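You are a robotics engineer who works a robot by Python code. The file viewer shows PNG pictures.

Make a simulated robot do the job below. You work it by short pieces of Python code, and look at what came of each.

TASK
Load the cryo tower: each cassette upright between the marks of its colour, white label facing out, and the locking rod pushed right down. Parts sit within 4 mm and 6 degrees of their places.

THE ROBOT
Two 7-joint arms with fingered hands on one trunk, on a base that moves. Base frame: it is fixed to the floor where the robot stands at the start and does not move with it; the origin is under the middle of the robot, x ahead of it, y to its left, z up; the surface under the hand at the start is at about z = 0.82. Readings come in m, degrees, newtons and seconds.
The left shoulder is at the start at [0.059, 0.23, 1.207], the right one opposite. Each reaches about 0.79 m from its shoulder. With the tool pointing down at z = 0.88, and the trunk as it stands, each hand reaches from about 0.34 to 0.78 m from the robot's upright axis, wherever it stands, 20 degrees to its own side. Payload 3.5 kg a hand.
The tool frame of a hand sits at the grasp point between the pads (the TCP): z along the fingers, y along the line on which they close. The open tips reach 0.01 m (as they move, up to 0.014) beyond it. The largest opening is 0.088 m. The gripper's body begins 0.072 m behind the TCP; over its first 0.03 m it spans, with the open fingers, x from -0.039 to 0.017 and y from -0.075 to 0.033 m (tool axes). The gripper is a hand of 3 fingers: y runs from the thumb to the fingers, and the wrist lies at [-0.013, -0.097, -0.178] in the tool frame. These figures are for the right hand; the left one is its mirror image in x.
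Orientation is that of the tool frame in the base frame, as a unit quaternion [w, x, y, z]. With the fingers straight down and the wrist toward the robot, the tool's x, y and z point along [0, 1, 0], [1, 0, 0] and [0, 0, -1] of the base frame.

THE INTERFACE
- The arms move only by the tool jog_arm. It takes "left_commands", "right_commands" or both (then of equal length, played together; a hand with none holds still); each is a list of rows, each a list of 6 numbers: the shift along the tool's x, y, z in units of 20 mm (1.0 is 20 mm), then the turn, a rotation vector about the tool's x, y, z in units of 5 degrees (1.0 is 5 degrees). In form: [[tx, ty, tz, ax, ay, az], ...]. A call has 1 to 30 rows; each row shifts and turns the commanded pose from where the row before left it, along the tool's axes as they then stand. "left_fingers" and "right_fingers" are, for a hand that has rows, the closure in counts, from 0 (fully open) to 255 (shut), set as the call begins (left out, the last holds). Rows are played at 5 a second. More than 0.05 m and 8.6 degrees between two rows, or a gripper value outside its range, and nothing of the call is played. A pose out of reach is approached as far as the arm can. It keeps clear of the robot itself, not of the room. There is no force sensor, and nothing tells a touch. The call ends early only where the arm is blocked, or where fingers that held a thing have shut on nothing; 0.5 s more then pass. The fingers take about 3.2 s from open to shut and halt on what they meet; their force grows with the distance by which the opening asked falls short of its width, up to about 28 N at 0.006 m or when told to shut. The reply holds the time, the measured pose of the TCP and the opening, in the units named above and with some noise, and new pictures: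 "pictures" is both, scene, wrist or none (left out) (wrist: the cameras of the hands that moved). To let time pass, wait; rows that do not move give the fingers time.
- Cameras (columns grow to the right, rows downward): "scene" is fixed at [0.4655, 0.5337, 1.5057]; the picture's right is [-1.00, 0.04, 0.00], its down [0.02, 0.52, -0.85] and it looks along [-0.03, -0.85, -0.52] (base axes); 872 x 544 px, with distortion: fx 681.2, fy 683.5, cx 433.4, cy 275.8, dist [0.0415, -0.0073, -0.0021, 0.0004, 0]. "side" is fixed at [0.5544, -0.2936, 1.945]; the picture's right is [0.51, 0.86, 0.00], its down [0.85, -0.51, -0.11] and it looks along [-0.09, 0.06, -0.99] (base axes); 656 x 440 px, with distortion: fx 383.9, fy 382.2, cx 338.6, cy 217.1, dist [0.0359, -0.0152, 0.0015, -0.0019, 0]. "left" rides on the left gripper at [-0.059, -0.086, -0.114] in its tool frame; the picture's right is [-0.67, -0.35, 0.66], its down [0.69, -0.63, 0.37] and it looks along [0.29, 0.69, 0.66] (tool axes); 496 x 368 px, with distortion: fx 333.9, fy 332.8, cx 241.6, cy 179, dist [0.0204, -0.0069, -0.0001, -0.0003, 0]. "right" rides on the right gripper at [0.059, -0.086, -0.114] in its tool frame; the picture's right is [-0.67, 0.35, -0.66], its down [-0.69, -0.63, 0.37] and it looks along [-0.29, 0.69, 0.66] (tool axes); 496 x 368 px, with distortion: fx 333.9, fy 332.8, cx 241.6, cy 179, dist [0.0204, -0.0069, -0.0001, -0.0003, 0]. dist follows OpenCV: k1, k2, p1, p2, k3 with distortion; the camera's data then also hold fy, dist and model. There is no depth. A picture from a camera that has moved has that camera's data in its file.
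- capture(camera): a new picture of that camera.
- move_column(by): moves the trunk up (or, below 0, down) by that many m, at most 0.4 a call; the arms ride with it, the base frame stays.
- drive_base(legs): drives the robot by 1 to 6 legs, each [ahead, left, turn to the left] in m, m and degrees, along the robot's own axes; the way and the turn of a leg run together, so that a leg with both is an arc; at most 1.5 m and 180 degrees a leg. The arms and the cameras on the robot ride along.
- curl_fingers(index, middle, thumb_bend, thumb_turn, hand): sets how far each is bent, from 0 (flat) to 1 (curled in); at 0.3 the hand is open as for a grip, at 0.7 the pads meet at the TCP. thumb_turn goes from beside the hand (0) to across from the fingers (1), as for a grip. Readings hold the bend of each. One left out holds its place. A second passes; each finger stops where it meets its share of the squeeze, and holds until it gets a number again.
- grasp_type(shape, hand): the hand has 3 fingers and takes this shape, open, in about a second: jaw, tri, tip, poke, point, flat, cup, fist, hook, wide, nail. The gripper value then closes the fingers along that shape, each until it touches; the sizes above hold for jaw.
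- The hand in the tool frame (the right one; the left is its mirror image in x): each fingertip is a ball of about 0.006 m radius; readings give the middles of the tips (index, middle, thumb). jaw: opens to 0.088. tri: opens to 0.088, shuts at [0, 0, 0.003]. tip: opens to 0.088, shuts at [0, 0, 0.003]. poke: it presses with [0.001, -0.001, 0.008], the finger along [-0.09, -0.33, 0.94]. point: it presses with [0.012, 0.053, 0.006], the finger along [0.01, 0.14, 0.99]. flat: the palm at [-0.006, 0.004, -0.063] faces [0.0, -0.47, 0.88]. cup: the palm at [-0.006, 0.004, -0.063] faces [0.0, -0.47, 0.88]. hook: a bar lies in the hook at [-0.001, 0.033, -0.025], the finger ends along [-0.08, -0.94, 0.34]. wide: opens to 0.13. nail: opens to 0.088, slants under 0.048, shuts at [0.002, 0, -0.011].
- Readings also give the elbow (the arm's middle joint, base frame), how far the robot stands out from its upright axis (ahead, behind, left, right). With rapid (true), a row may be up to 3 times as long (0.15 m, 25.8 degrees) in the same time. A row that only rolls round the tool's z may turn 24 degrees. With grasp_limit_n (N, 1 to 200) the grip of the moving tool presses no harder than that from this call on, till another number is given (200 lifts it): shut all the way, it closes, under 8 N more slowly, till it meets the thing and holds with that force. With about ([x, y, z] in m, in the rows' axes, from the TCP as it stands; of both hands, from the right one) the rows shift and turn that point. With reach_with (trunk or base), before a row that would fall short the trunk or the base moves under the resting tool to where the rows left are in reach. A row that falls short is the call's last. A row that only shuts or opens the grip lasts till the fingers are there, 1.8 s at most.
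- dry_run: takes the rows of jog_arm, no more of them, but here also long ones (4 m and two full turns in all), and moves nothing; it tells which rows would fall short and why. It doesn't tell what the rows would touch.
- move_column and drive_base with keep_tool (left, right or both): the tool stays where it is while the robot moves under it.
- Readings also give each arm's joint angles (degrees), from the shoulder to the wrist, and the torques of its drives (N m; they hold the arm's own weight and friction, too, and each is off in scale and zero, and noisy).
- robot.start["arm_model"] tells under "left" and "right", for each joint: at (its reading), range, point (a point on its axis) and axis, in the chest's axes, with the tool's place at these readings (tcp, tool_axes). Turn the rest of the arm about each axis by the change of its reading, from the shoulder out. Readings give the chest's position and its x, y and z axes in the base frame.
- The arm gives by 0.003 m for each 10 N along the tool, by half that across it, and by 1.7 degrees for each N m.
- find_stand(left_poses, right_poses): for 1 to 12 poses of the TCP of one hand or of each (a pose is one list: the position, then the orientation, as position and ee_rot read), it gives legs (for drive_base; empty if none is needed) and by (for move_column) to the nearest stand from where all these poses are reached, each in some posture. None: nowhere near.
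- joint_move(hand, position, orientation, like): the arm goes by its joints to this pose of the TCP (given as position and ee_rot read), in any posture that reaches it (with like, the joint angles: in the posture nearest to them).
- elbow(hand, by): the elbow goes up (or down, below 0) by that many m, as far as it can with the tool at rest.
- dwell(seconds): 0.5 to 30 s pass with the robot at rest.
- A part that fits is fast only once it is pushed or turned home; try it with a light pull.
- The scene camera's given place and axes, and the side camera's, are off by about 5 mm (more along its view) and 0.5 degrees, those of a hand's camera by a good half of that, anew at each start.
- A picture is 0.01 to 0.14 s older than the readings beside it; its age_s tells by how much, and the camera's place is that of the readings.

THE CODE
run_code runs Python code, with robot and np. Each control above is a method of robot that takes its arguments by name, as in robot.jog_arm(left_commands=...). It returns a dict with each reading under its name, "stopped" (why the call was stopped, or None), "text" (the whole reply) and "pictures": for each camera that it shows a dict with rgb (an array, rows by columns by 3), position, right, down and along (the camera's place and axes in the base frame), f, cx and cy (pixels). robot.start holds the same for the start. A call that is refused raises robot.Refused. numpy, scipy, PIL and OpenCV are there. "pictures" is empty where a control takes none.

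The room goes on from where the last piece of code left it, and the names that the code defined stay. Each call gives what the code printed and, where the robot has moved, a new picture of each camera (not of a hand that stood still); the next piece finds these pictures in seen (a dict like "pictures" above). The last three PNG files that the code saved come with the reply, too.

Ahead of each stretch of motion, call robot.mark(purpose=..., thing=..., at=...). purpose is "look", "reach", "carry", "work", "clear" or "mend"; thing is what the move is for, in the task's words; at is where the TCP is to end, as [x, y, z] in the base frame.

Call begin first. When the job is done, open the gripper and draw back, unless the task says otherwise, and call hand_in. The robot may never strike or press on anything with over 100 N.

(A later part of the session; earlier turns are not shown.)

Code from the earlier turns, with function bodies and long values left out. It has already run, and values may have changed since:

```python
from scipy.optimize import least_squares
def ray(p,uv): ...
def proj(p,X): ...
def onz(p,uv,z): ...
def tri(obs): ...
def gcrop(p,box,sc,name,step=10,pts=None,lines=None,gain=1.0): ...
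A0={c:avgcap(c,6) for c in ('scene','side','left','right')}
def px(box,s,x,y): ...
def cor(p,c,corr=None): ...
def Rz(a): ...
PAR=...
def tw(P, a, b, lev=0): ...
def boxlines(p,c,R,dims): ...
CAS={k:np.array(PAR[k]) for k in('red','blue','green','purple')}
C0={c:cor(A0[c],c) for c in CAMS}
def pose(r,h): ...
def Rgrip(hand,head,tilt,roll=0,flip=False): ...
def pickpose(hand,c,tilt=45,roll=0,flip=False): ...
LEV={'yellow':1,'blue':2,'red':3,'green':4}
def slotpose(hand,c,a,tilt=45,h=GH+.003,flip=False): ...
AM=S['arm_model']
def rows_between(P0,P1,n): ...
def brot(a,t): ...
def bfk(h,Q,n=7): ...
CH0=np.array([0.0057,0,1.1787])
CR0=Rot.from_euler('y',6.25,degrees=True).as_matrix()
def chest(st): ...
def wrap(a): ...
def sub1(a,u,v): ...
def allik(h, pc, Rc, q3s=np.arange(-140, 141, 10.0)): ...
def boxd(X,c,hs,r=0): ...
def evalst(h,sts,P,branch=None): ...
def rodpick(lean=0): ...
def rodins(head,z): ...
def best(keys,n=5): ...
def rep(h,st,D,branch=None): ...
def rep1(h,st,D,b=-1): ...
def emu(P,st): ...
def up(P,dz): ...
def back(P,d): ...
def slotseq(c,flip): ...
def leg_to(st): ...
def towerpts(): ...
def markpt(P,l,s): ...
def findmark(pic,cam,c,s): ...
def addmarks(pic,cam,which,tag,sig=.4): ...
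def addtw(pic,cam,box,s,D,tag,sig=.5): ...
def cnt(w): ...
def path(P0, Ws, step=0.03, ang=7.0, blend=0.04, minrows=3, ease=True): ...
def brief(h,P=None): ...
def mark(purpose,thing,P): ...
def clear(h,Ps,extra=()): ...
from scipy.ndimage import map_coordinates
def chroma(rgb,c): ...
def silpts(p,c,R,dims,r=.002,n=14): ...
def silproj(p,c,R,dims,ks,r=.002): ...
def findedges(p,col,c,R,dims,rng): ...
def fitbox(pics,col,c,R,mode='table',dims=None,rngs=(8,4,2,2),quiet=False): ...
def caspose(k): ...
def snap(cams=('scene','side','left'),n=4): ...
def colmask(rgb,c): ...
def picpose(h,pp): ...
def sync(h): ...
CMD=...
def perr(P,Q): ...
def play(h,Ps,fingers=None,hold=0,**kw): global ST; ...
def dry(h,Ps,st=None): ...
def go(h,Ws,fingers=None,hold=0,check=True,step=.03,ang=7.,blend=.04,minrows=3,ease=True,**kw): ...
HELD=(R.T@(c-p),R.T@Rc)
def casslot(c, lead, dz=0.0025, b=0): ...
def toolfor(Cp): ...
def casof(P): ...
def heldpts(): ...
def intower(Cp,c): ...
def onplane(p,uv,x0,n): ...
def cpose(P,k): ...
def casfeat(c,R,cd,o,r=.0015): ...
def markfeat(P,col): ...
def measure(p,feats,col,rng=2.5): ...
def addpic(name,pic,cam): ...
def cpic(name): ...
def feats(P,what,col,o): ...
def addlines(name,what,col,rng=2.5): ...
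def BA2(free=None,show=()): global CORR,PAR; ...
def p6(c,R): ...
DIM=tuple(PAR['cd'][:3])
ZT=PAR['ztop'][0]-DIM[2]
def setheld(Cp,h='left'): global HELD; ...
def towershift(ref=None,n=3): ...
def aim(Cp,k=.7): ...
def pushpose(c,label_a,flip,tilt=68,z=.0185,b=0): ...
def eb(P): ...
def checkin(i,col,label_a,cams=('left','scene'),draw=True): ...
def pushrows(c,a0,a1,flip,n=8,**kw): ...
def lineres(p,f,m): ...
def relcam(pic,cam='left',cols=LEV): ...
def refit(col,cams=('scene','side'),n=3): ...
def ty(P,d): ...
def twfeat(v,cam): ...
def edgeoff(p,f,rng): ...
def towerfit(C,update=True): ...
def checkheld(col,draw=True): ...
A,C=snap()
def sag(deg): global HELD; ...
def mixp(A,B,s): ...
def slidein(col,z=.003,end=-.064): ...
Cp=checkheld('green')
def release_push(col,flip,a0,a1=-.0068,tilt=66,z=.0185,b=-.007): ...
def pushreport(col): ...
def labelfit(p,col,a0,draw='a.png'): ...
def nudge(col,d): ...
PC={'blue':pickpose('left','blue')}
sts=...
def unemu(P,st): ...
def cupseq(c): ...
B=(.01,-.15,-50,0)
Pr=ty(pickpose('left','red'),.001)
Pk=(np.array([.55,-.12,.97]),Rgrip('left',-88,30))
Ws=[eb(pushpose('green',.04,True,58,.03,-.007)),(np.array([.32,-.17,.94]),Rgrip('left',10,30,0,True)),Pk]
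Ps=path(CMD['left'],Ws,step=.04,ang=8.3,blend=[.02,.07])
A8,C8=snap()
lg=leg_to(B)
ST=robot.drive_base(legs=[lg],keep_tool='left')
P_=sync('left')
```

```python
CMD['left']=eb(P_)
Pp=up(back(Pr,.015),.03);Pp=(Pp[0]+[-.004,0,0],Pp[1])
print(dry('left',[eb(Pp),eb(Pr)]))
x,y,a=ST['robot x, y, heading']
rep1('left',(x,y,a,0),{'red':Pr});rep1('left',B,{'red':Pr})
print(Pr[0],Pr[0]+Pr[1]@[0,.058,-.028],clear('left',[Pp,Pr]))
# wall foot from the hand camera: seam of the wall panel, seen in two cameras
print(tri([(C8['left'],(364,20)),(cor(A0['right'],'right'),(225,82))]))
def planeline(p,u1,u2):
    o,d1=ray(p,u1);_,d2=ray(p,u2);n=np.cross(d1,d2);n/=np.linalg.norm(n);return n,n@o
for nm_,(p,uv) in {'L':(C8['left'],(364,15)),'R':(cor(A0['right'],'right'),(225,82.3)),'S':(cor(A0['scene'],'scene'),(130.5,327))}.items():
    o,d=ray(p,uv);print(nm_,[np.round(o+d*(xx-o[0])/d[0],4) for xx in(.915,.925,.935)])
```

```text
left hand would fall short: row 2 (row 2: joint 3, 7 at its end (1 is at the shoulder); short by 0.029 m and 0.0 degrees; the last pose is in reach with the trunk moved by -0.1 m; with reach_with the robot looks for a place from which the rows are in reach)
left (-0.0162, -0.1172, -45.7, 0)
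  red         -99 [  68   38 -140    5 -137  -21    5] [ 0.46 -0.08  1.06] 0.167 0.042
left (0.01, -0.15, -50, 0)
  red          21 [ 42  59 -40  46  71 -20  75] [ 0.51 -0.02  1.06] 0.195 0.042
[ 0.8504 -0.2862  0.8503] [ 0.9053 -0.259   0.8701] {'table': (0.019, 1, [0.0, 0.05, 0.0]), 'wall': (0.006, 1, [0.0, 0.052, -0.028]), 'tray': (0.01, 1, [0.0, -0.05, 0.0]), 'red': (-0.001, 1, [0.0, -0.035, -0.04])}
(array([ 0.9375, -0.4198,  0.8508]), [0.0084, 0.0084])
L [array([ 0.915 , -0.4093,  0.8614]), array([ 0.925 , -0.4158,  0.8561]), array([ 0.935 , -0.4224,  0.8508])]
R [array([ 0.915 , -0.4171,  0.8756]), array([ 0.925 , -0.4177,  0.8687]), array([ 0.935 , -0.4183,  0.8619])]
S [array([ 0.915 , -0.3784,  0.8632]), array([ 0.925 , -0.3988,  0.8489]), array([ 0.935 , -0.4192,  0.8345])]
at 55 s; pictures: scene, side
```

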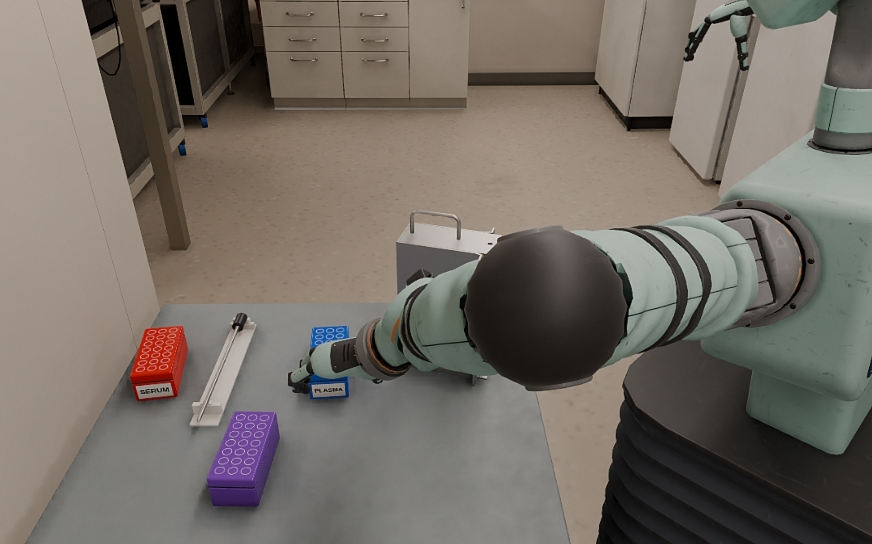

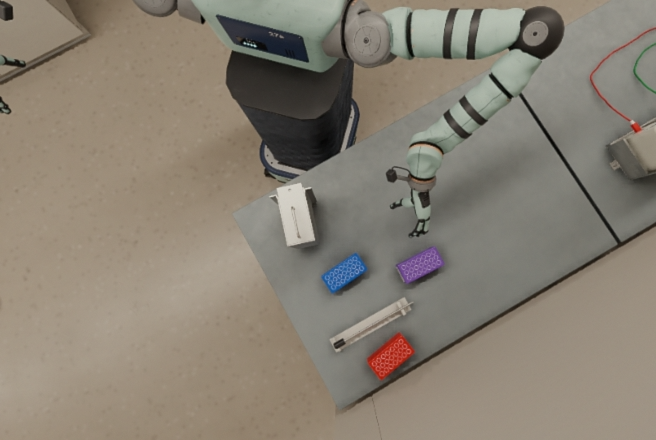

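```python
def drive(st,**kw):
    global ST
    x,y,a=ST['robot x, y, heading'];ST=robot.drive_base(legs=[leg_to(st)],**kw);x2,y2,a2=ST['robot x, y, heading'];M=Rz(a2-a)
    print(ST['robot x, y, heading'],ST['stopped'],ST.get('cut short'))
    for h in CMD:
        pr=(M@(CMD[h][0]-[x,y,0])+[x2,y2,0],M@CMD[h][1]);P=sync(h);print(h,perr(P,pr));CMD[h]=eb(P)
B=(.02,-.16,-50,0);print(dry('left',[eb(Pp),eb(Pr)],B))
mark('reach','red cassette',Pr)
drive(B)
Ws=[(np.array([.79,-.235,.94]),Rgrip('left',-84,43)),eb(Pp)]
Ps=path(CMD['left'],Ws,step=.04);print(len(Ps),clear('left',Ps),dry('left',Ps+[eb(Pr)]))
go('left',Ws,step=.04)
xr=refit('red',('scene','side','left'))
```

```text
every row is in reach
[0.0216, -0.1655, -49.8] None None
sync left [ 0.5882 -0.1956  0.9707] moved [1.6 1.3 0.4]
left [2.  0.8 0.4] mm [ 0.21  0.17 -0.18] deg
sync right [-0.0825 -0.7191  1.1992] moved [-0.5 -0.3 -1.9]
right [ -27.2 -131.5   -0.6] mm [  0.18   0.2  -20.67] deg
10 {'wall': (0.012, 9, [0.0, 0.052, -0.028]), 'tray': (0.033, 9, [0.0, -0.05, 0.0]), 'red': (0.016, 9, [0.0, 0.05, 0.0])} every row is in reach
t=59.5 stop=None p=[ 0.8432 -0.276   0.8917] w=0.0731 q=[59.6, 78.1, -85.8, 65.0, 30.2, -9.5, 144.9] el=[0.5366, 0.0018, 1.1606] base=[0.0214, -0.1652, -49.8] chest z=1.1776 err mm=[-0.7  0.3  2.4] deg=[-0.17 -0.01  0.12]
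  tips [[-0.0048, 0.0421, 0.0027], [0.0092, 0.0431, 0.0028], [-0.0005, -0.0428, 0.0033]] bend [0.37, 0.37, 0.37, 0.98] tq [10.34, 10.15, 4.15, -0.56, 0.02, 0.14, 0.02]
sync left [ 0.8449 -0.2749  0.8928] moved [1.7 1.1 1.1]
  settled err [1.1 1.4 3.5] mm [-0.34 -0.04  0.01] deg
red was [ 0.853  -0.3137 97.5137] now [ 0.8527 -0.314  97.1524] {'scene': 11, 'side': 30, 'left': 44} 0.32
at 60 s; pictures: scene, right, left, side
```

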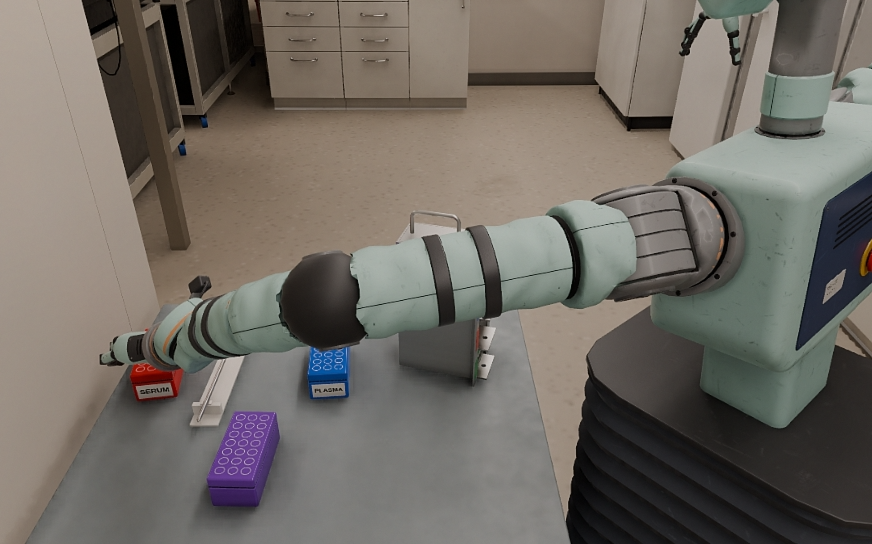

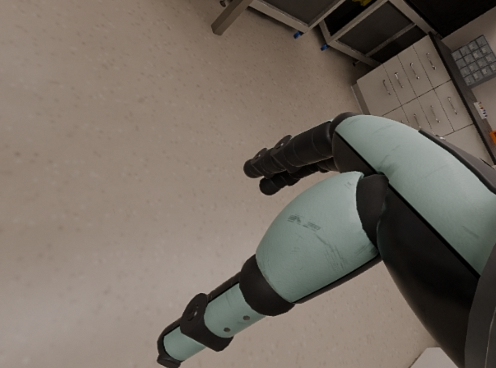

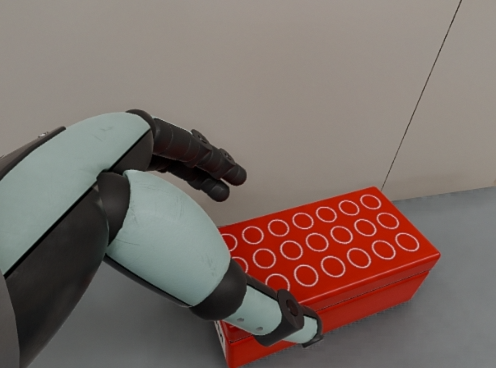

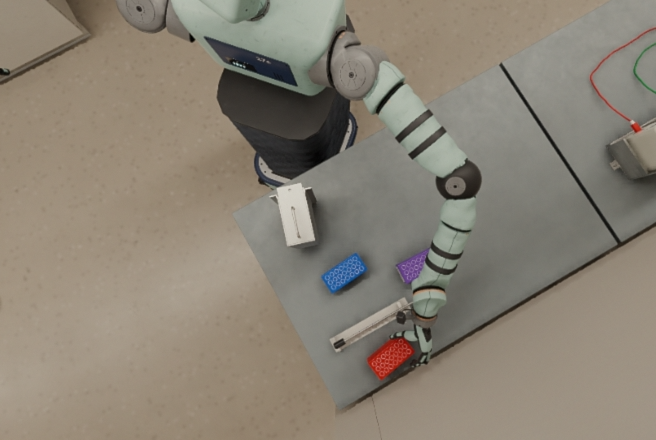

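```python
CAS['red']=xr;Pr=ty(pickpose('left','red'),.001)
go('left',[eb(Pr)],step=.016)
play('left',[],fingers=255,hold=1)
xr=refit('red',('scene','side','left'))
setheld((np.array([xr[0],xr[1],ZT+DIM[2]/2]),Rz(xr[2])));print(HELD[0])
```

```text
t=60.8 stop=None p=[ 0.8478 -0.2874  0.8508] w=0.0731 q=[55.8, 70.2, -82.7, 54.6, 27.4, -5.4, 142.9] el=[0.5369, -0.0242, 1.124] base=[0.0214, -0.1651, -49.8] chest z=1.1776 err mm=[-1.3 -0.3  2.1] deg=[-0.33  0.1  -0.09]
  tips [[-0.0048, 0.0421, 0.0027], [0.0092, 0.0431, 0.0028], [-0.0005, -0.0428, 0.0033]] bend [0.37, 0.37, 0.37, 0.98] tq [10.08, 10.67, 3.55, -0.76, 0.01, 0.15, 0.02]
sync left [ 0.8499 -0.2855  0.8527] moved [2.1 1.9 1.9]
  settled err [0.8 1.6 4. ] mm [-0.24  0.11 -0.22] deg
t=62.5 stop=None p=[ 0.8478 -0.2877  0.851 ] w=0.048 q=[55.8, 70.2, -82.6, 54.6, 27.4, -5.4, 142.9] el=[0.5369, -0.0242, 1.124] base=[0.0214, -0.1651, -49.8] chest z=1.1776 err mm=[-1.3 -0.6  2.3] deg=[-0.33  0.1  -0.09]
  tips [[-0.0043, 0.0304, 0.003], [0.0096, 0.0309, 0.0034], [-0.0003, -0.0328, 0.0033]] bend [0.47, 0.47, 0.49, 0.99] tq [9.79, 10.48, 3.77, -1.36, -0.01, 0.18, 0.01]
sync left [ 0.8499 -0.2858  0.8529] moved [2.1 1.9 1.9]
  settled err [0.7 1.3 4.1] mm [-0.26  0.09 -0.21] deg
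red was [ 0.8527 -0.314  97.1524] now [ 0.8533 -0.313  96.8652] {'scene': 12, 'side': 24, 'left': 47} 0.25
[-0.0124  0.0001  0.0263]
at 62 s; pictures: scene, left, side
```

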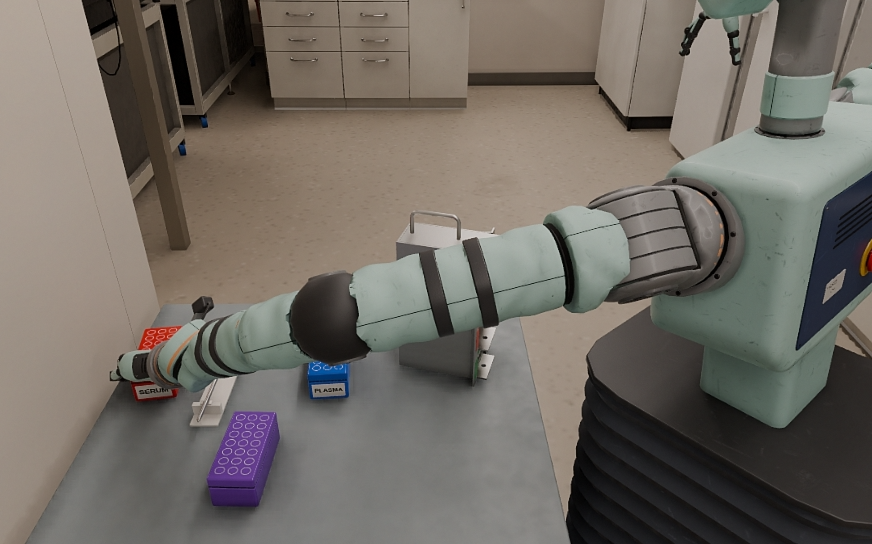

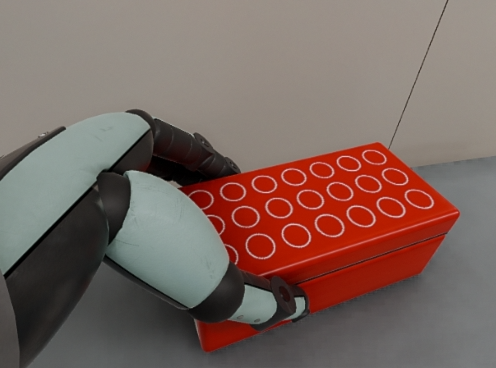

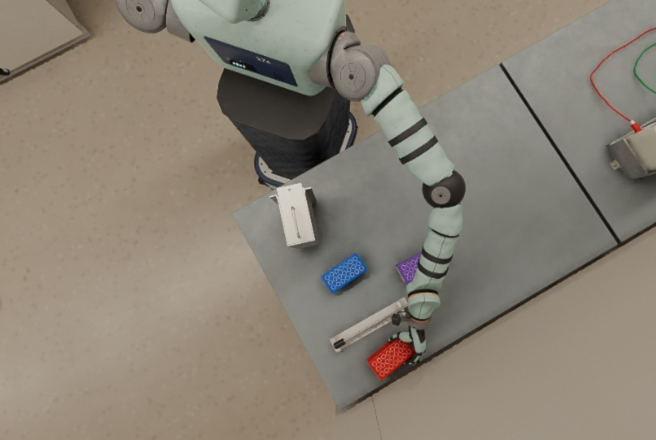

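```python
def evalst2(h,sts,P,cond):
    ch=[chest(s) for s in sts];cp=np.array([c[0] for c in ch]);cR=np.array([c[1] for c in ch])
    pc=np.einsum('nji,nj->ni',cR,P[0]-cp);Rc=cR.transpose(0,2,1)@P[1]
    Q,ok,Sh,El,W=allik(h,pc,Rc);rg=np.array(AM[h]['range'])
    jm=np.minimum(Q-rg[:,0],rg[:,1]-Q);jm[...,3]=np.minimum(Q[...,3]-15,144-Q[...,3]);jm[...,5]=150-np.abs(Q[...,5]);jm=jm.min(-1)
    s=np.linspace(0,1,5)[:,None];X=np.concatenate([El[...,None,:]+(W-El)[...,None,:]*s,(Sh+.6*(El-Sh))[...,None,:]],-2)
    body=np.minimum(boxd(X,[0,0,-.05],[.095,.15,.2],.04),boxd(X,[0,0,.25],[.1,.1,.15],.06))
    body=np.minimum(body,boxd(X@CR0.T+CH0,[0,0,.45],[.178,.165,.465],.02)).min(-1)-.05
    Xw=np.einsum('nij,nksj->nksi',cR,X)+cp[:,None,None];tl=(Xw-tw(PAR,0,0))@Rz(PAR['tower'][2])
    env=np.minimum(np.minimum(boxd(Xw,[.6,.5,.41],[.32,1.0,.46]),boxd(tl,[-.06,0,-.09],[.072,.05,.13])),.925-Xw[...,0]).min(-1)-.055
    sco=np.where(ok&cond(Q),np.minimum(jm,np.minimum(body,env)*500),-99)
    i=sco.argmax(1);ar=np.arange(len(sts));return sco[ar,i],Q[ar,i],body[ar,i],env[ar,i],Xw[ar,i,0]
cond=lambda Q:(Q[...,5]<0)&(Q[...,4]+Q[...,6]>60)
sts=[(x,y,a,0) for x in(-.4,-.35,-.3,-.25,-.2) for y in(-.65,-.55,-.45,-.35,-.25) for a in(-50,-40,-30,-15,0)]
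RES={k:evalst2('left',sts,P,cond) for k,P in PC.items() if k!='blue'}
best(list(RES),14)
for st in[(-.35,-.45,-30,0),(-.3,-.55,-15,0),(-.4,-.35,-40,0)]:
    i=sts.index(st);print(st)
    for k in RES: print('  ',k,round(RES[k][0][i]),np.round(RES[k][1][i]),np.round(RES[k][4][i],2))
for uv in [(89,36),(60,0),(0,84)]: print(onz(C0['side'],uv,0))
for uv in [(817,300),(870,355),(765,255)]: print(onz(C0['scene'],uv,0))
```

```text
(-0.35, -0.65, 0, 0) 39 [44, 44, 44, 41, 39, 46, 45, 43]
(-0.4, -0.65, 0, 0) 39 [48, 44, 44, 39, 51, 48, 47, 43]
(-0.4, -0.65, -15, 0) 38 [43, 48, 45, 45, 38, 48, 46, 47]
(-0.4, -0.55, -15, 0) 35 [39, 41, 38, 39, 35, 44, 41, 41]
(-0.35, -0.55, 0, 0) 30 [39, 37, 33, 30, 35, 39, 34, 33]
(-0.4, -0.65, -30, 0) 30 [34, 48, 43, 48, 30, 48, 37, 49]
(-0.4, -0.55, 0, 0) 30 [40, 37, 32, 30, 38, 39, 34, 32]
(-0.3, -0.65, 0, 0) 28 [32, 43, 42, 41, 28, 47, 35, 44]
(-0.35, -0.65, -15, 0) 27 [32, 47, 41, 42, 27, 45, 34, 45]
(-0.4, -0.65, -40, 0) 27 [32, 47, 40, 47, 27, 43, 33, 45]
(-0.4, -0.65, -50, 0) 26 [31, 45, 39, 46, 26, 41, 33, 43]
(-0.4, -0.45, -15, 0) 26 [34, 36, 30, 26, 35, 36, 32, 29]
(-0.3, -0.55, 0, 0) 25 [30, 36, 35, 33, 25, 38, 33, 34]
(-0.4, -0.55, -30, 0) 24 [28, 43, 35, 39, 24, 43, 31, 42]
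(-0.35, -0.45, -30, 0)
   red_pre 19 [   5.   15.   10.  125.    8. -110.  140.] [-0.13 -0.2   0.89]
   red_in 32 [  19.   19.   10.  106.    6. -104.  140.] [-0.05 -0.23  0.91]
   red_p0 29 [  3.  10.  10. 115. -16. -77. 143.] [-0.15 -0.22  0.88]
   red_p1 27 [ 14.  15.  10. 101. -16. -76. 145.] [-0.09 -0.23  0.89]
   blue_pre 13 [  11.   23.   10.  131.   23. -128.  149.] [-0.08 -0.19  0.9 ]
   blue_in 33 [  27.   11.   20.  111.    2. -108.  126.] [-0.04 -0.29  0.91]
   blue_p0 22 [  7.  15.  10. 122.  -6. -91. 143.] [-0.12 -0.21  0.89]
   blue_p1 29 [ 20.   6.  20. 108. -15. -78. 129.] [-0.08 -0.28  0.89]
(-0.3, -0.55, -15, 0)
   red_pre 18 [   4.   30.    0.  126.   20. -106.  145.] [-0.13 -0.19  0.91]
   red_in 35 [ 20.  12.  10. 108.   4. -94. 123.] [-0.07 -0.3   0.9 ]
   red_p0 28 [  2.  21.   0. 116.  -7. -74. 144.] [-0.16 -0.22  0.89]
   red_p1 31 [ 15.   8.  10. 103. -14. -64. 128.] [-0.11 -0.31  0.89]
   blue_pre 13 [  10.   39.    0.  131.   37. -122.  156.] [-0.1  -0.16  0.94]
   blue_in 31 [  25.   16.   10.  113.   13. -107.  126.] [-0.05 -0.29  0.91]
   blue_p0 21 [  6.  28.   0. 123.   5. -88. 147.] [-0.13 -0.2   0.91]
   blue_p1 34 [ 18.  11.  10. 110.  -5. -76. 127.] [-0.09 -0.3   0.89]
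(-0.4, -0.35, -40, 0)
   red_pre 24 [  16.    3.   20.  117.   -9. -104.  132.] [-0.14 -0.23  0.88]
   red_in 35 [  28.   13.   20.   96.   -7. -100.  137.] [-0.06 -0.24  0.91]
   red_p0 20 [ 13.   2.  20. 107. -28. -75. 140.] [-0.15 -0.22  0.88]
   red_p1 27 [ 23.   9.  20.  92. -27. -74. 145.] [-0.09 -0.23  0.9 ]
   blue_pre 22 [  21.    7.   20.  122.   -0. -118.  133.] [-0.1  -0.23  0.89]
   blue_in 36 [  32.   16.   20.  101.   -0. -111.  136.] [-0.04 -0.24  0.93]
   blue_p0 26 [ 16.   4.  20. 114. -20. -85. 136.] [-0.13 -0.23  0.88]
   blue_p1 31 [ 25.  11.  20.  98. -19. -83. 141.] [-0.07 -0.24  0.91]
[-1.1382 -0.8269  0.    ]
[-1.3965 -0.864   0.    ]
[-1.1344 -1.3414  0.    ]
[-1.152  -1.6966  0.    ]
[-1.1543 -1.3447  0.    ]
[-1.111  -2.0595  0.    ]
at 62 s; pictures: none, as the robot has not moved
```

```python
def arcposes(P,st,n=20):
    x,y,a=ST['robot x, y, heading'];v=leg_to(st);out=[]
    for s in np.linspace(0,1,n+1):
        th=v[2]*s;b=np.array([x,y,0])+Rz(a+th/2)@np.array([v[0],v[1],0])*s*np.sinc(th/360);out.append((Rz(th)@(P[0]-[x,y,0])+b,Rz(th)@P[1]))
    return out
CAS.pop('red');sag(1.5)
Cc=(-.38,-.52,-22,0)
Pc=(np.array([.69,-.13,.945]),Rgrip('left',-52,46.5));P0_=CMD['left']
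Ws=[(P0_[0]+[-.008,.003,.07],P0_[1]),Pc]
Ps=path(CMD['left'],Ws,step=.035,blend=.03);print(len(Ps),clear('left',Ps,heldpts()))
Ar=arcposes(Pc,Cc);print(clear('left',Ar,heldpts()),[np.round(P[0][:2],2).tolist() for P in Ar[::4]])
Pre=toolfor(casslot('red',.021,.004))
print(dry('left',Ps+[emu(P,Cc) for P in rows_between(Ar[-1],Pre,5)+cupseq('red')+cupseq('blue')]))
```

```text
10 {'table': (0.007, 0, [-0.03489251419188328, -0.028383164062478473, 0.0866019012818241]), 'wall': (0.008, 0, [0.0, 0.052, -0.028]), 'tray': (0.011, 0, [0.0, -0.05, 0.0]), 'purple': (0.036, 6, [0.046786654566166624, -0.028238600736406782, -0.00021486704959602573])}
{} [[0.69, -0.13], [0.59, -0.12], [0.49, -0.12], [0.39, -0.13], [0.29, -0.15], [0.2, -0.18]]
every row is in reach
at 62 s; pictures: scene, side
```

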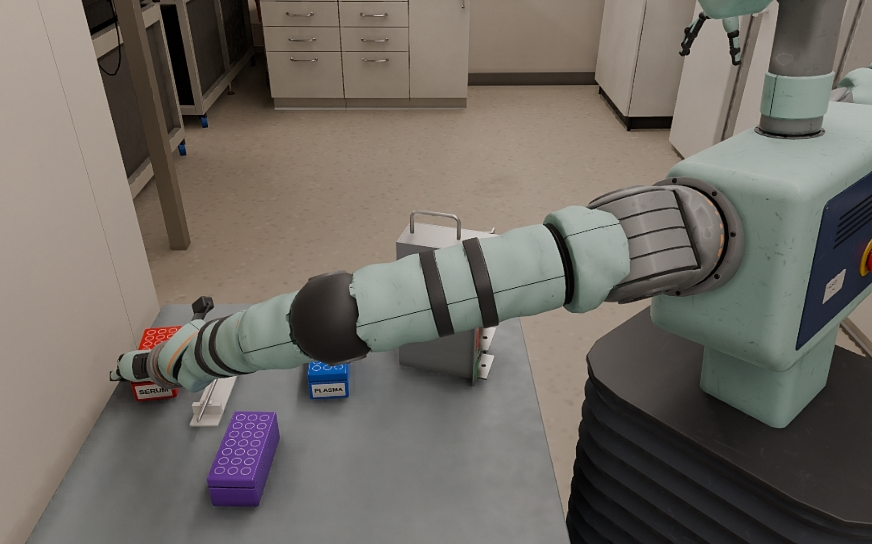

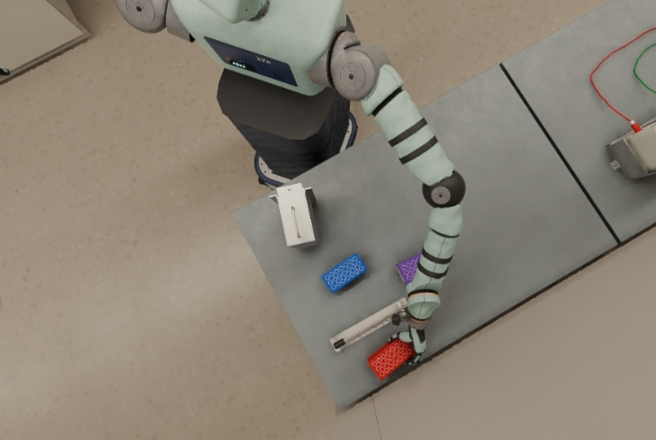

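```python
mark('carry','red cassette',toolfor(casslot('red',-.064)))
go('left',Ws,step=.035,blend=.03)
def armclear(h,st):
    P=pose(ST,h);el=np.array(ST[h+'_elbow']);w=P[0]+P[1]@[.013 if h=='left' else -.013,-.097,-.178]
    ex=[(P[1].T@(el+(w-el)*s-P[0])*([1,1,1] if h=='left' else [-1,1,1]),.055) for s in np.linspace(0,1,5)]
    return ex
print(clear('left',arcposes(pose(ST,'left'),Cc),heldpts()+armclear('left',Cc)))
print(dry('left',[emu(P,Cc) for P in rows_between(Ar[-1],Pre,5)+cupseq('red')]))
```

```text
t=65.0 stop=None p=[ 0.6878 -0.1294  0.9457] w=0.0464 q=[-23.7, 79.8, 8.3, 124.3, 35.4, -78.3, 172.5] el=[0.43, 0.1816, 1.1325] base=[0.0214, -0.1651, -49.8] chest z=1.1788 err mm=[-2.2  0.6  0.7] deg=[ 0.07 -0.1  -0.24]
  tips [[-0.0043, 0.0304, 0.003], [0.01, 0.0312, 0.0027], [-0.0003, -0.0328, 0.0033]] bend [0.47, 0.47, 0.51, 0.99] tq [2.6, 9.07, 5.74, 1.85, -0.55, -0.02, 0.04]
sync left [ 0.6875 -0.1277  0.9467] moved [-0.3  1.7  1. ]
  settled err [-2.5  2.3  1.7] mm [-0.05 -0.04 -0.22] deg
{}
every row is in reach
at 65 s; pictures: scene, left, side
```

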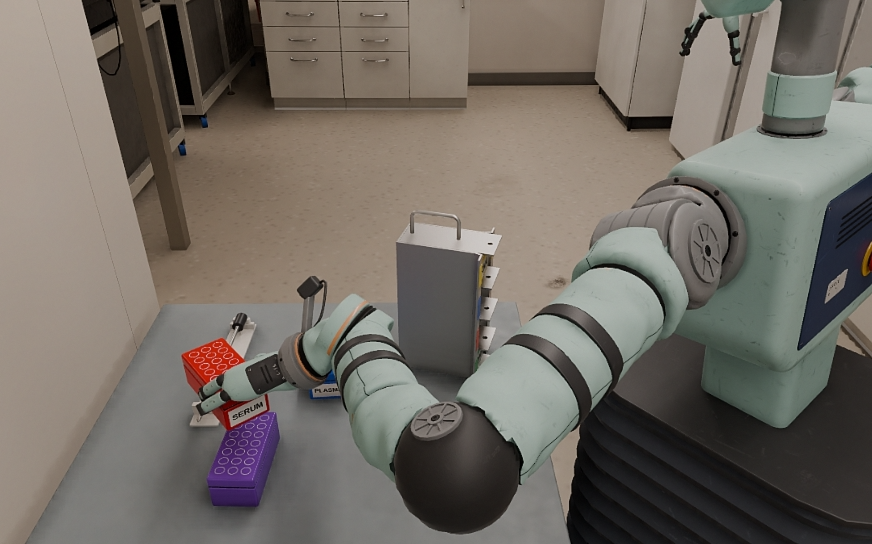

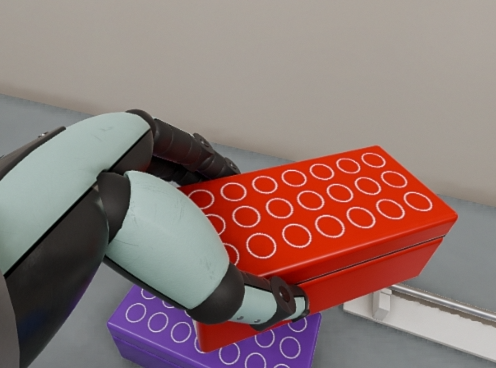

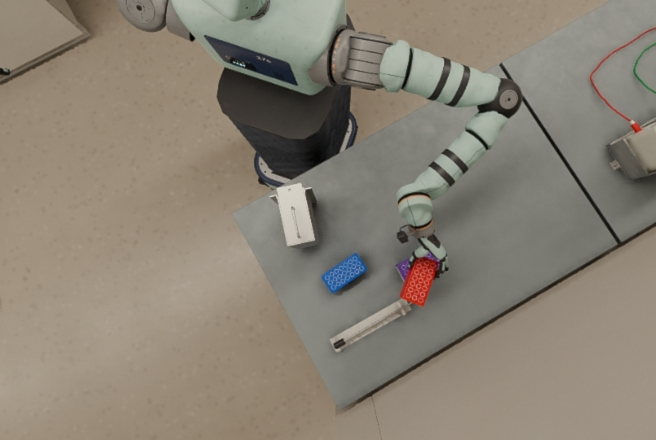

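```python
Cc=(-.37,-.6,-19,0)
Ar=arcposes(pose(ST,'left'),Cc);cl=clear('left',Ar,heldpts()+armclear('left',Cc));print(cl,[np.round(P[0][:2],2).tolist() for P in Ar[::4]])
t=dry('left',[emu(P,Cc) for P in rows_between(Ar[-1],Pre,5)+cupseq('red')+cupseq('blue')]);print(t)
assert not cl and 'every' in t
drive(Cc)
A,C=snap();towerfit(C);Cp=casof(pose(ST,'left'));print(p6(*Cp))
Cp=checkheld('red',draw=False)
gcrop(LASTC['left'],(196,0,496,368),3,'a.png',20,lines=boxlines(LASTC['left'],*Cp,DIM),pts=proj(LASTC['left'],towerpts()),gain=1.3)
```

```text
{'tower': (0.023, 15, [-0.07009069408762619, -0.028490162096981717, 0.05348648361622729])} [[0.69, -0.13], [0.58, -0.13], [0.48, -0.13], [0.38, -0.15], [0.28, -0.19], [0.18, -0.23]]
every row is in reach
Traceback (most recent call last):
  File "code47", line 5, in <module>
    assert not cl and 'every' in t
           ^^^^^^^^^^^^^^^^^^^^^^^
AssertionError
at 65 s; pictures: scene, side
```

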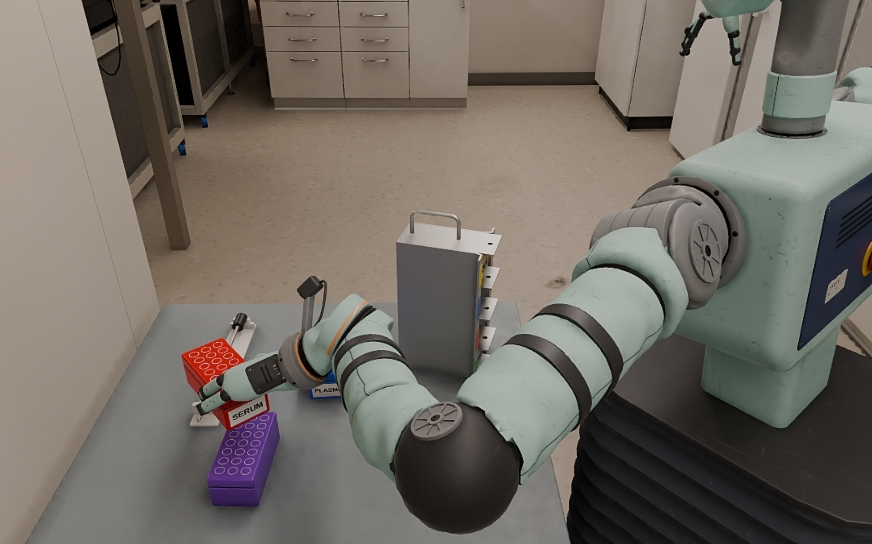

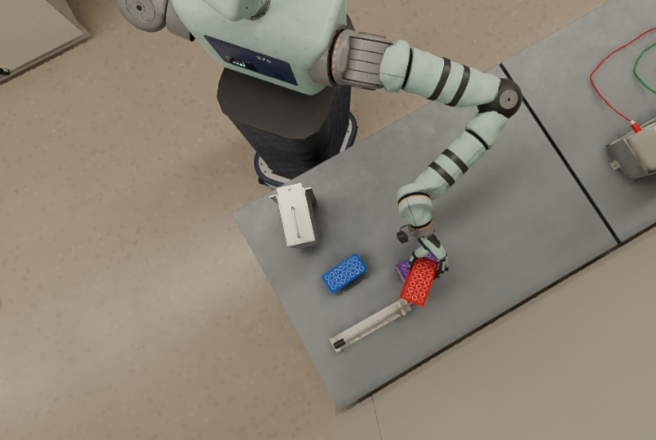

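```python
Cc=(-.37,-.59,-15,0)
Ar=arcposes(pose(ST,'left'),Cc);cl=clear('left',Ar,heldpts()+armclear('left',Cc));print(cl,[np.round(P[0][:2],2).tolist() for P in Ar[::4]])
t=dry('left',[emu(P,Cc) for P in rows_between(Ar[-1],Pre,5)+cupseq('red')+cupseq('blue')]);print(t)
assert not cl and 'every' in t
drive(Cc)
Cp=checkheld('red',draw=False)
gcrop(LASTC['left'],(196,0,496,368),3,'a.png',20,lines=boxlines(LASTC['left'],*Cp,DIM),pts=proj(LASTC['left'],towerpts()),gain=1.3)
```

```text
{} [[0.69, -0.13], [0.58, -0.11], [0.47, -0.11], [0.36, -0.12], [0.26, -0.14], [0.16, -0.18]]
every row is in reach
[-0.3723, -0.5783, -15.2] None None
sync left [ 0.1576 -0.166   0.9467] moved [-0.1  1.1  2.7]
left [-0.5  3.7  1.7] mm [ 0.09 -0.06  0.16] deg
sync right [-0.1399 -1.0912  1.2016] moved [-0.4 -1.5  1.1]
right [3.9 3.3 4.1] mm [-0.23 -0.12  0.32] deg
  tower [  0.3512  -0.3149 161.7106] from start mm/deg [ 4.78 -4.67  1.39] med 0.08
  relcam [242.4  -3.6  -0.2] [ 0.03  0.11 -0.05] {'yellow': 5, 'blue': 0, 'red': 1, 'green': 0} med 0.25
 predicted  lead(a,b,z) mm [143.7 -82.3  36.1] label end [262.8 -80.3  36.6] ypr [ 0.98 -0.22 -0.23]
  {'scene': 41, 'side': 32, 'left': 0} 0.33
 measured   lead(a,b,z) mm [145.2 -80.7  34.7] label end [264.4 -80.9  36.3] ypr [-0.07 -0.77 -1.29]
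at 69 s; pictures: scene, right, left, side, a.png
```

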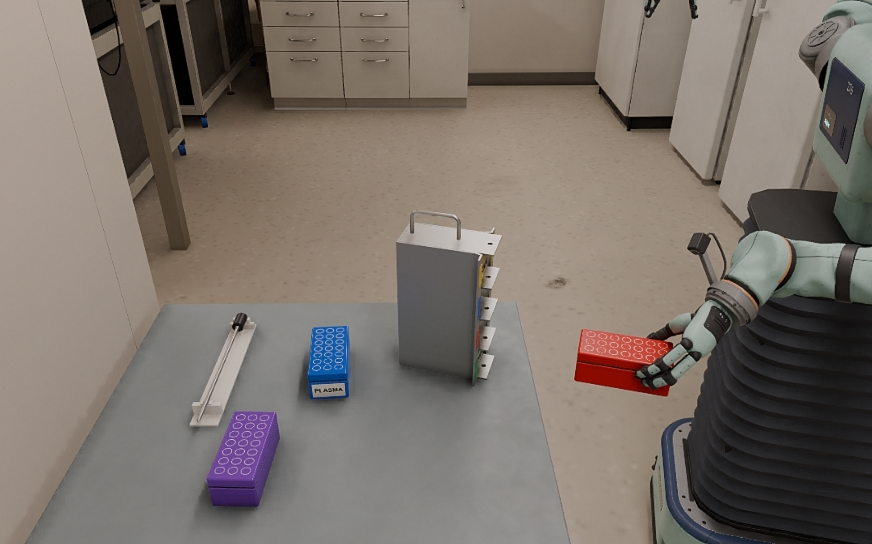

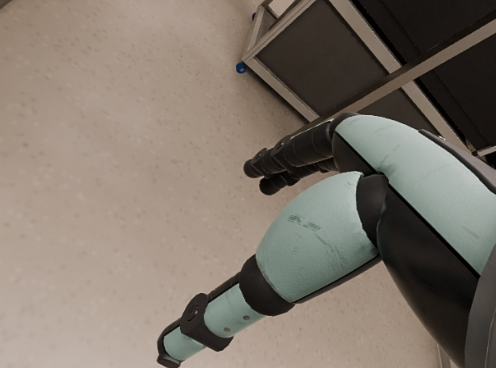

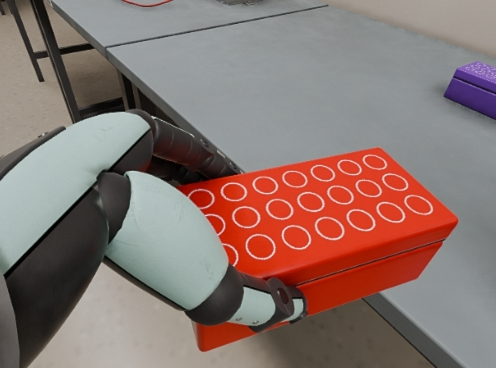

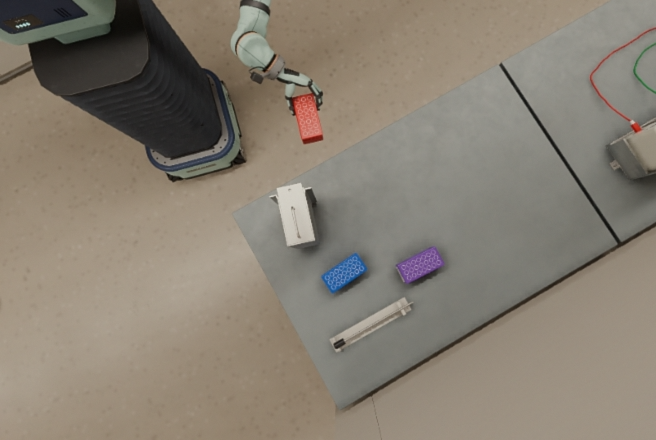

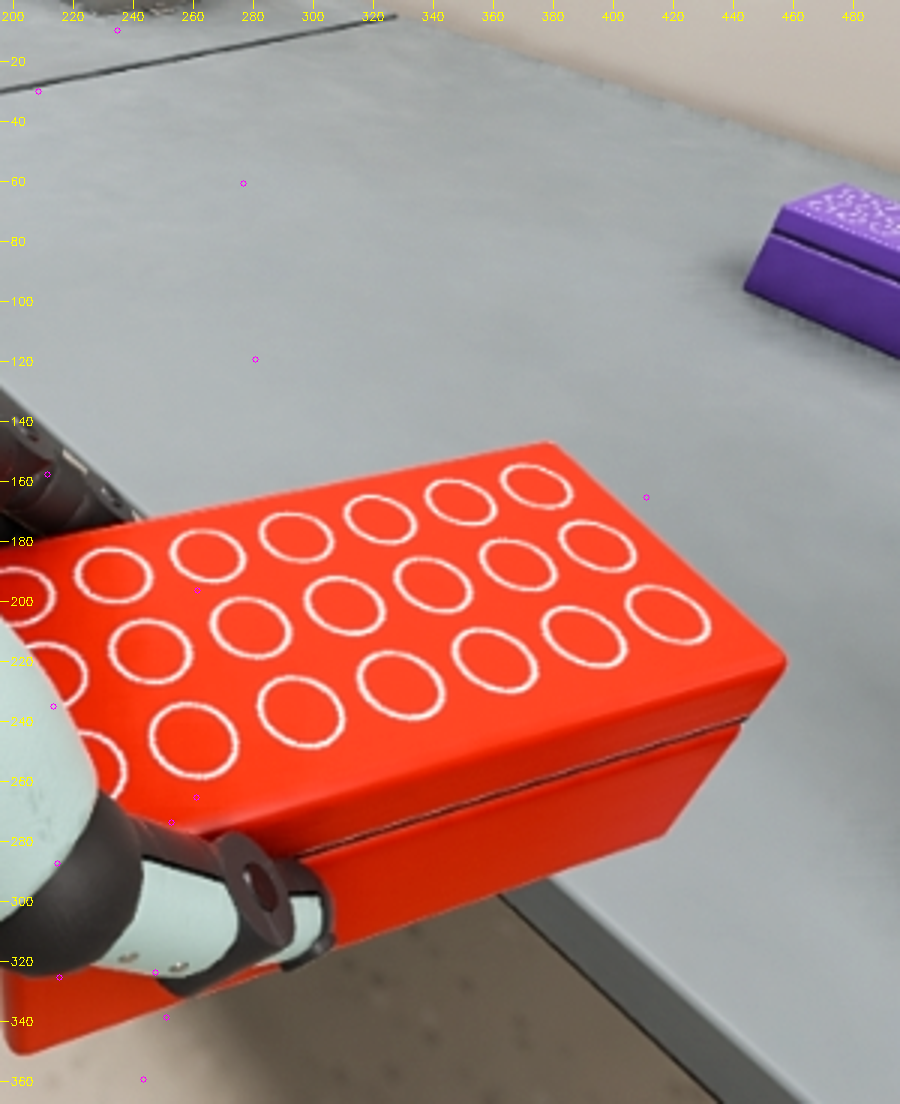

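```python
def rob(r): return np.sign(r)*np.sqrt(2*(np.sqrt(1+r*r)-1))
def relcam(pic,cam='left',cols=LEV):
    p0=cor(pic,cam);x=np.zeros(6);mkp=lambda x:cor(p0,cam,{cam:x})
    for rng in(7,4,2,2):
        ms={c:measure(mkp(x),{k:v for k,v in markfeat(PAR,c).items() if (v[0]-p0['position'])@p0['along']/np.linalg.norm(v[0]-p0['position'])>.62},c,rng) for c in cols}
        if sum(map(len,ms.values()))<15: print('  relcam: tower not in view');return p0
        s=least_squares(lambda x:np.concatenate([rob(lineres(mkp(x),markfeat(PAR,c),m)/.4)*.5 for c,m in ms.items()]+[x/np.r_[[.0015]*3,[.0025]*3]]),x,x_scale=.001);x=s.x
    print('  relcam',np.round(x[:3]*1000,1),np.round(np.degrees(x[3:]),2),{c:len(m) for c,m in ms.items()},'med',round(float(np.median(np.abs(s.fun)))*.8,2));return mkp(x)
def findrings(p,Cp,col,rng=8):
    from scipy.ndimage import gaussian_filter
    img=gaussian_filter(p['rgb'].astype(float).min(-1),.8);th=np.linspace(0,2*np.pi,32,endpoint=False);out=[]
    for i in range(-3,4):
        for j in(-1,0,1):
            c=np.array([i*PAR['pitch'][0],j*PAR['pitch'][1],DIM[2]/2]);U=proj(p,Cp[0]+(c+RR*np.c_[np.cos(th),np.sin(th),0*th])@Cp[1].T);u0=proj(p,Cp[0]+Cp[1]@c)[0];o=np.zeros(2)
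            if U.min()<3 or U[:,0].max()>img.shape[1]-3 or U[:,1].max()>img.shape[0]-3: continue
            for r_,s_ in((rng,1),(1,.1)):
                g=np.stack(np.meshgrid(*[np.arange(-r_,r_+.01,s_)]*2),-1).reshape(-1,2)+o
                f=lambda k:map_coordinates(img,((u0+(U-u0)*k)[None]+g[:,None])[...,::-1].transpose(2,0,1),order=1)
                v=f(1)-(f(.78)+f(1.2))/2;b=np.argmax(v.mean(1));o=g[b]
            if (v[b]>.3*v[b].mean()).mean()>.93 and v[b].mean()>6: out.append((c,u0+o))
    return out
def checkheld(col,draw=True):
    A,C=snap();towerfit(C);C['left']=relcam(A['left']);Cp=casof(pose(ST,'left'));print(' predicted',end='');intower(Cp,col);x=p6(*Cp);x0=x.copy();mk=lambda x:cpose({'v':x},'v')
    for rng in(8,4,2,2):
        ms={k:measure(C[k],casfeat(*mk(x),PAR['cd'],C[k]['position']),col,rng if k=='left' else min(rng,4)) for k in C};rg=findrings(C['left'],mk(x),col,rng)
        def rr(x):
            if not rg: return np.zeros(0)
            c,R=mk(x);return (proj(C['left'],[c+R@a for a,_ in rg])-[u for _,u in rg]).ravel()/.6
        s=least_squares(lambda x:np.concatenate([lineres(C[k],casfeat(*mk(x),PAR['cd'],C[k]['position']),ms[k])/(.9 if k=='left' else .4) for k in C]+[rr(x),(x-x0)/[.01,.01,.01,5,5,5]]),x,loss='soft_l1',x_scale=[.001]*3+[1]*3);x=s.x
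    print(' ',{k:len(m) for k,m in ms.items()},'rings',len(rg),round(float(np.abs(rr(x)).mean()*.6),2) if rg else '',round(float(np.median(np.abs(s.fun))),2));print(' measured ',end='');intower(mk(x),col)
    if draw:
        for c_,nm_ in(('scene','a.png'),('side','b.png')):
            p=C[c_];u=proj(p,tw(PAR,.05,0,LEV[col]-.5))[0].astype(int);w=(80,50) if c_=='scene' else (35,45)
            gcrop(p,(u[0]-w[0],u[1]-w[1],u[0]+w[0],u[1]+w[1]),6 if c_=='scene' else 8,nm_,20,lines=boxlines(p,*mk(x),DIM),pts=proj(p,towerpts()),gain=1.3)
        p=C['left'];gcrop(p,(256,0,496,368),3,'c.png',20,lines=boxlines(p,*mk(x),DIM),pts=proj(p,towerpts()),gain=1.3)
    globals()['LASTC']=C
    return mk(x)
pl_=cor(seen['left'],'left');Cq=casof(pose(ST,'left'));top=Cq[0]+Cq[1][:,2]*DIM[2]/2
RR=np.linalg.norm(onplane(pl_,px((196,0),3,258,706),top,Cq[1][:,2])-onplane(pl_,px((196,0),3,344,718),top,Cq[1][:,2]))/2;print(RR)
Cp=checkheld('red',draw=False);setheld(Cp)
Pre=eb(toolfor(casslot('red',.020,.003)))
Ws=[(Pre[0]+Rz(PAR['tower'][2])@[.04,0,0],Pre[1]),Pre]
mark('carry','red cassette',toolfor(casslot('red',-.064)))
go('left',Ws,step=.03,blend=.04)
Cp=checkheld('red')
```

```text
0.0058011173040254035
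  tower [  0.3512  -0.3148 161.7012] from start mm/deg [ 4.78 -4.66  1.38] med 0.08
  relcam: tower not in view
 predicted  lead(a,b,z) mm [143.7 -82.3  36.1] label end [262.9 -80.3  36.6] ypr [ 0.99 -0.22 -0.23]
  {'scene': 41, 'side': 31, 'left': 45} rings 18 0.44 0.51
 measured   lead(a,b,z) mm [144.6 -80.9  35.9] label end [263.8 -80.4  37.3] ypr [ 0.23 -0.7  -0.07]
t=70.6 stop=None p=[ 0.2499 -0.2868  0.912 ] w=0.0455 q=[13.0, 38.7, -2.2, 110.5, 21.7, -95.9, 147.4] el=[-0.1538, -0.1982, 0.9436] base=[-0.3722, -0.5782, -15.2] chest z=1.1782 err mm=[ 0.8 -4.8  0.8] deg=[0.07 0.   0.06]
  tips [[-0.0043, 0.0304, 0.003], [0.009, 0.0309, 0.0023], [0.0004, -0.0324, 0.003]] bend [0.48, 0.47, 0.53, 0.99] tq [7.09, 8.85, 3.82, 5.69, -0.54, 0.33, 0.11]
sync left [ 0.2504 -0.2854  0.9129] moved [0.5 1.4 0.9]
  settled err [ 1.3 -3.4  1.7] mm [-0.06  0.05  0.07] deg
  tower [  0.3512  -0.3149 161.7269] from start mm/deg [ 4.77 -4.7   1.4 ] med 0.08
  relcam [0.5 1.4 0.4] [-0.05  0.03  0.03] {'yellow': 0, 'blue': 23, 'red': 31, 'green': 24} med 0.14
 predicted  lead(a,b,z) mm [18.6  3.6  3.1] label end [137.8   3.7   3.1] ypr [ 0.04 -0.03  0.07]
  {'scene': 36, 'side': 20, 'left': 43} rings 18 0.25 0.62
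 measured   lead(a,b,z) mm [17.8  4.4  3.4] label end [137.    6.1   2.4] ypr [0.81 0.46 1.03]
at 71 s; pictures: scene, left, side, a.png, b.png, c.png
```

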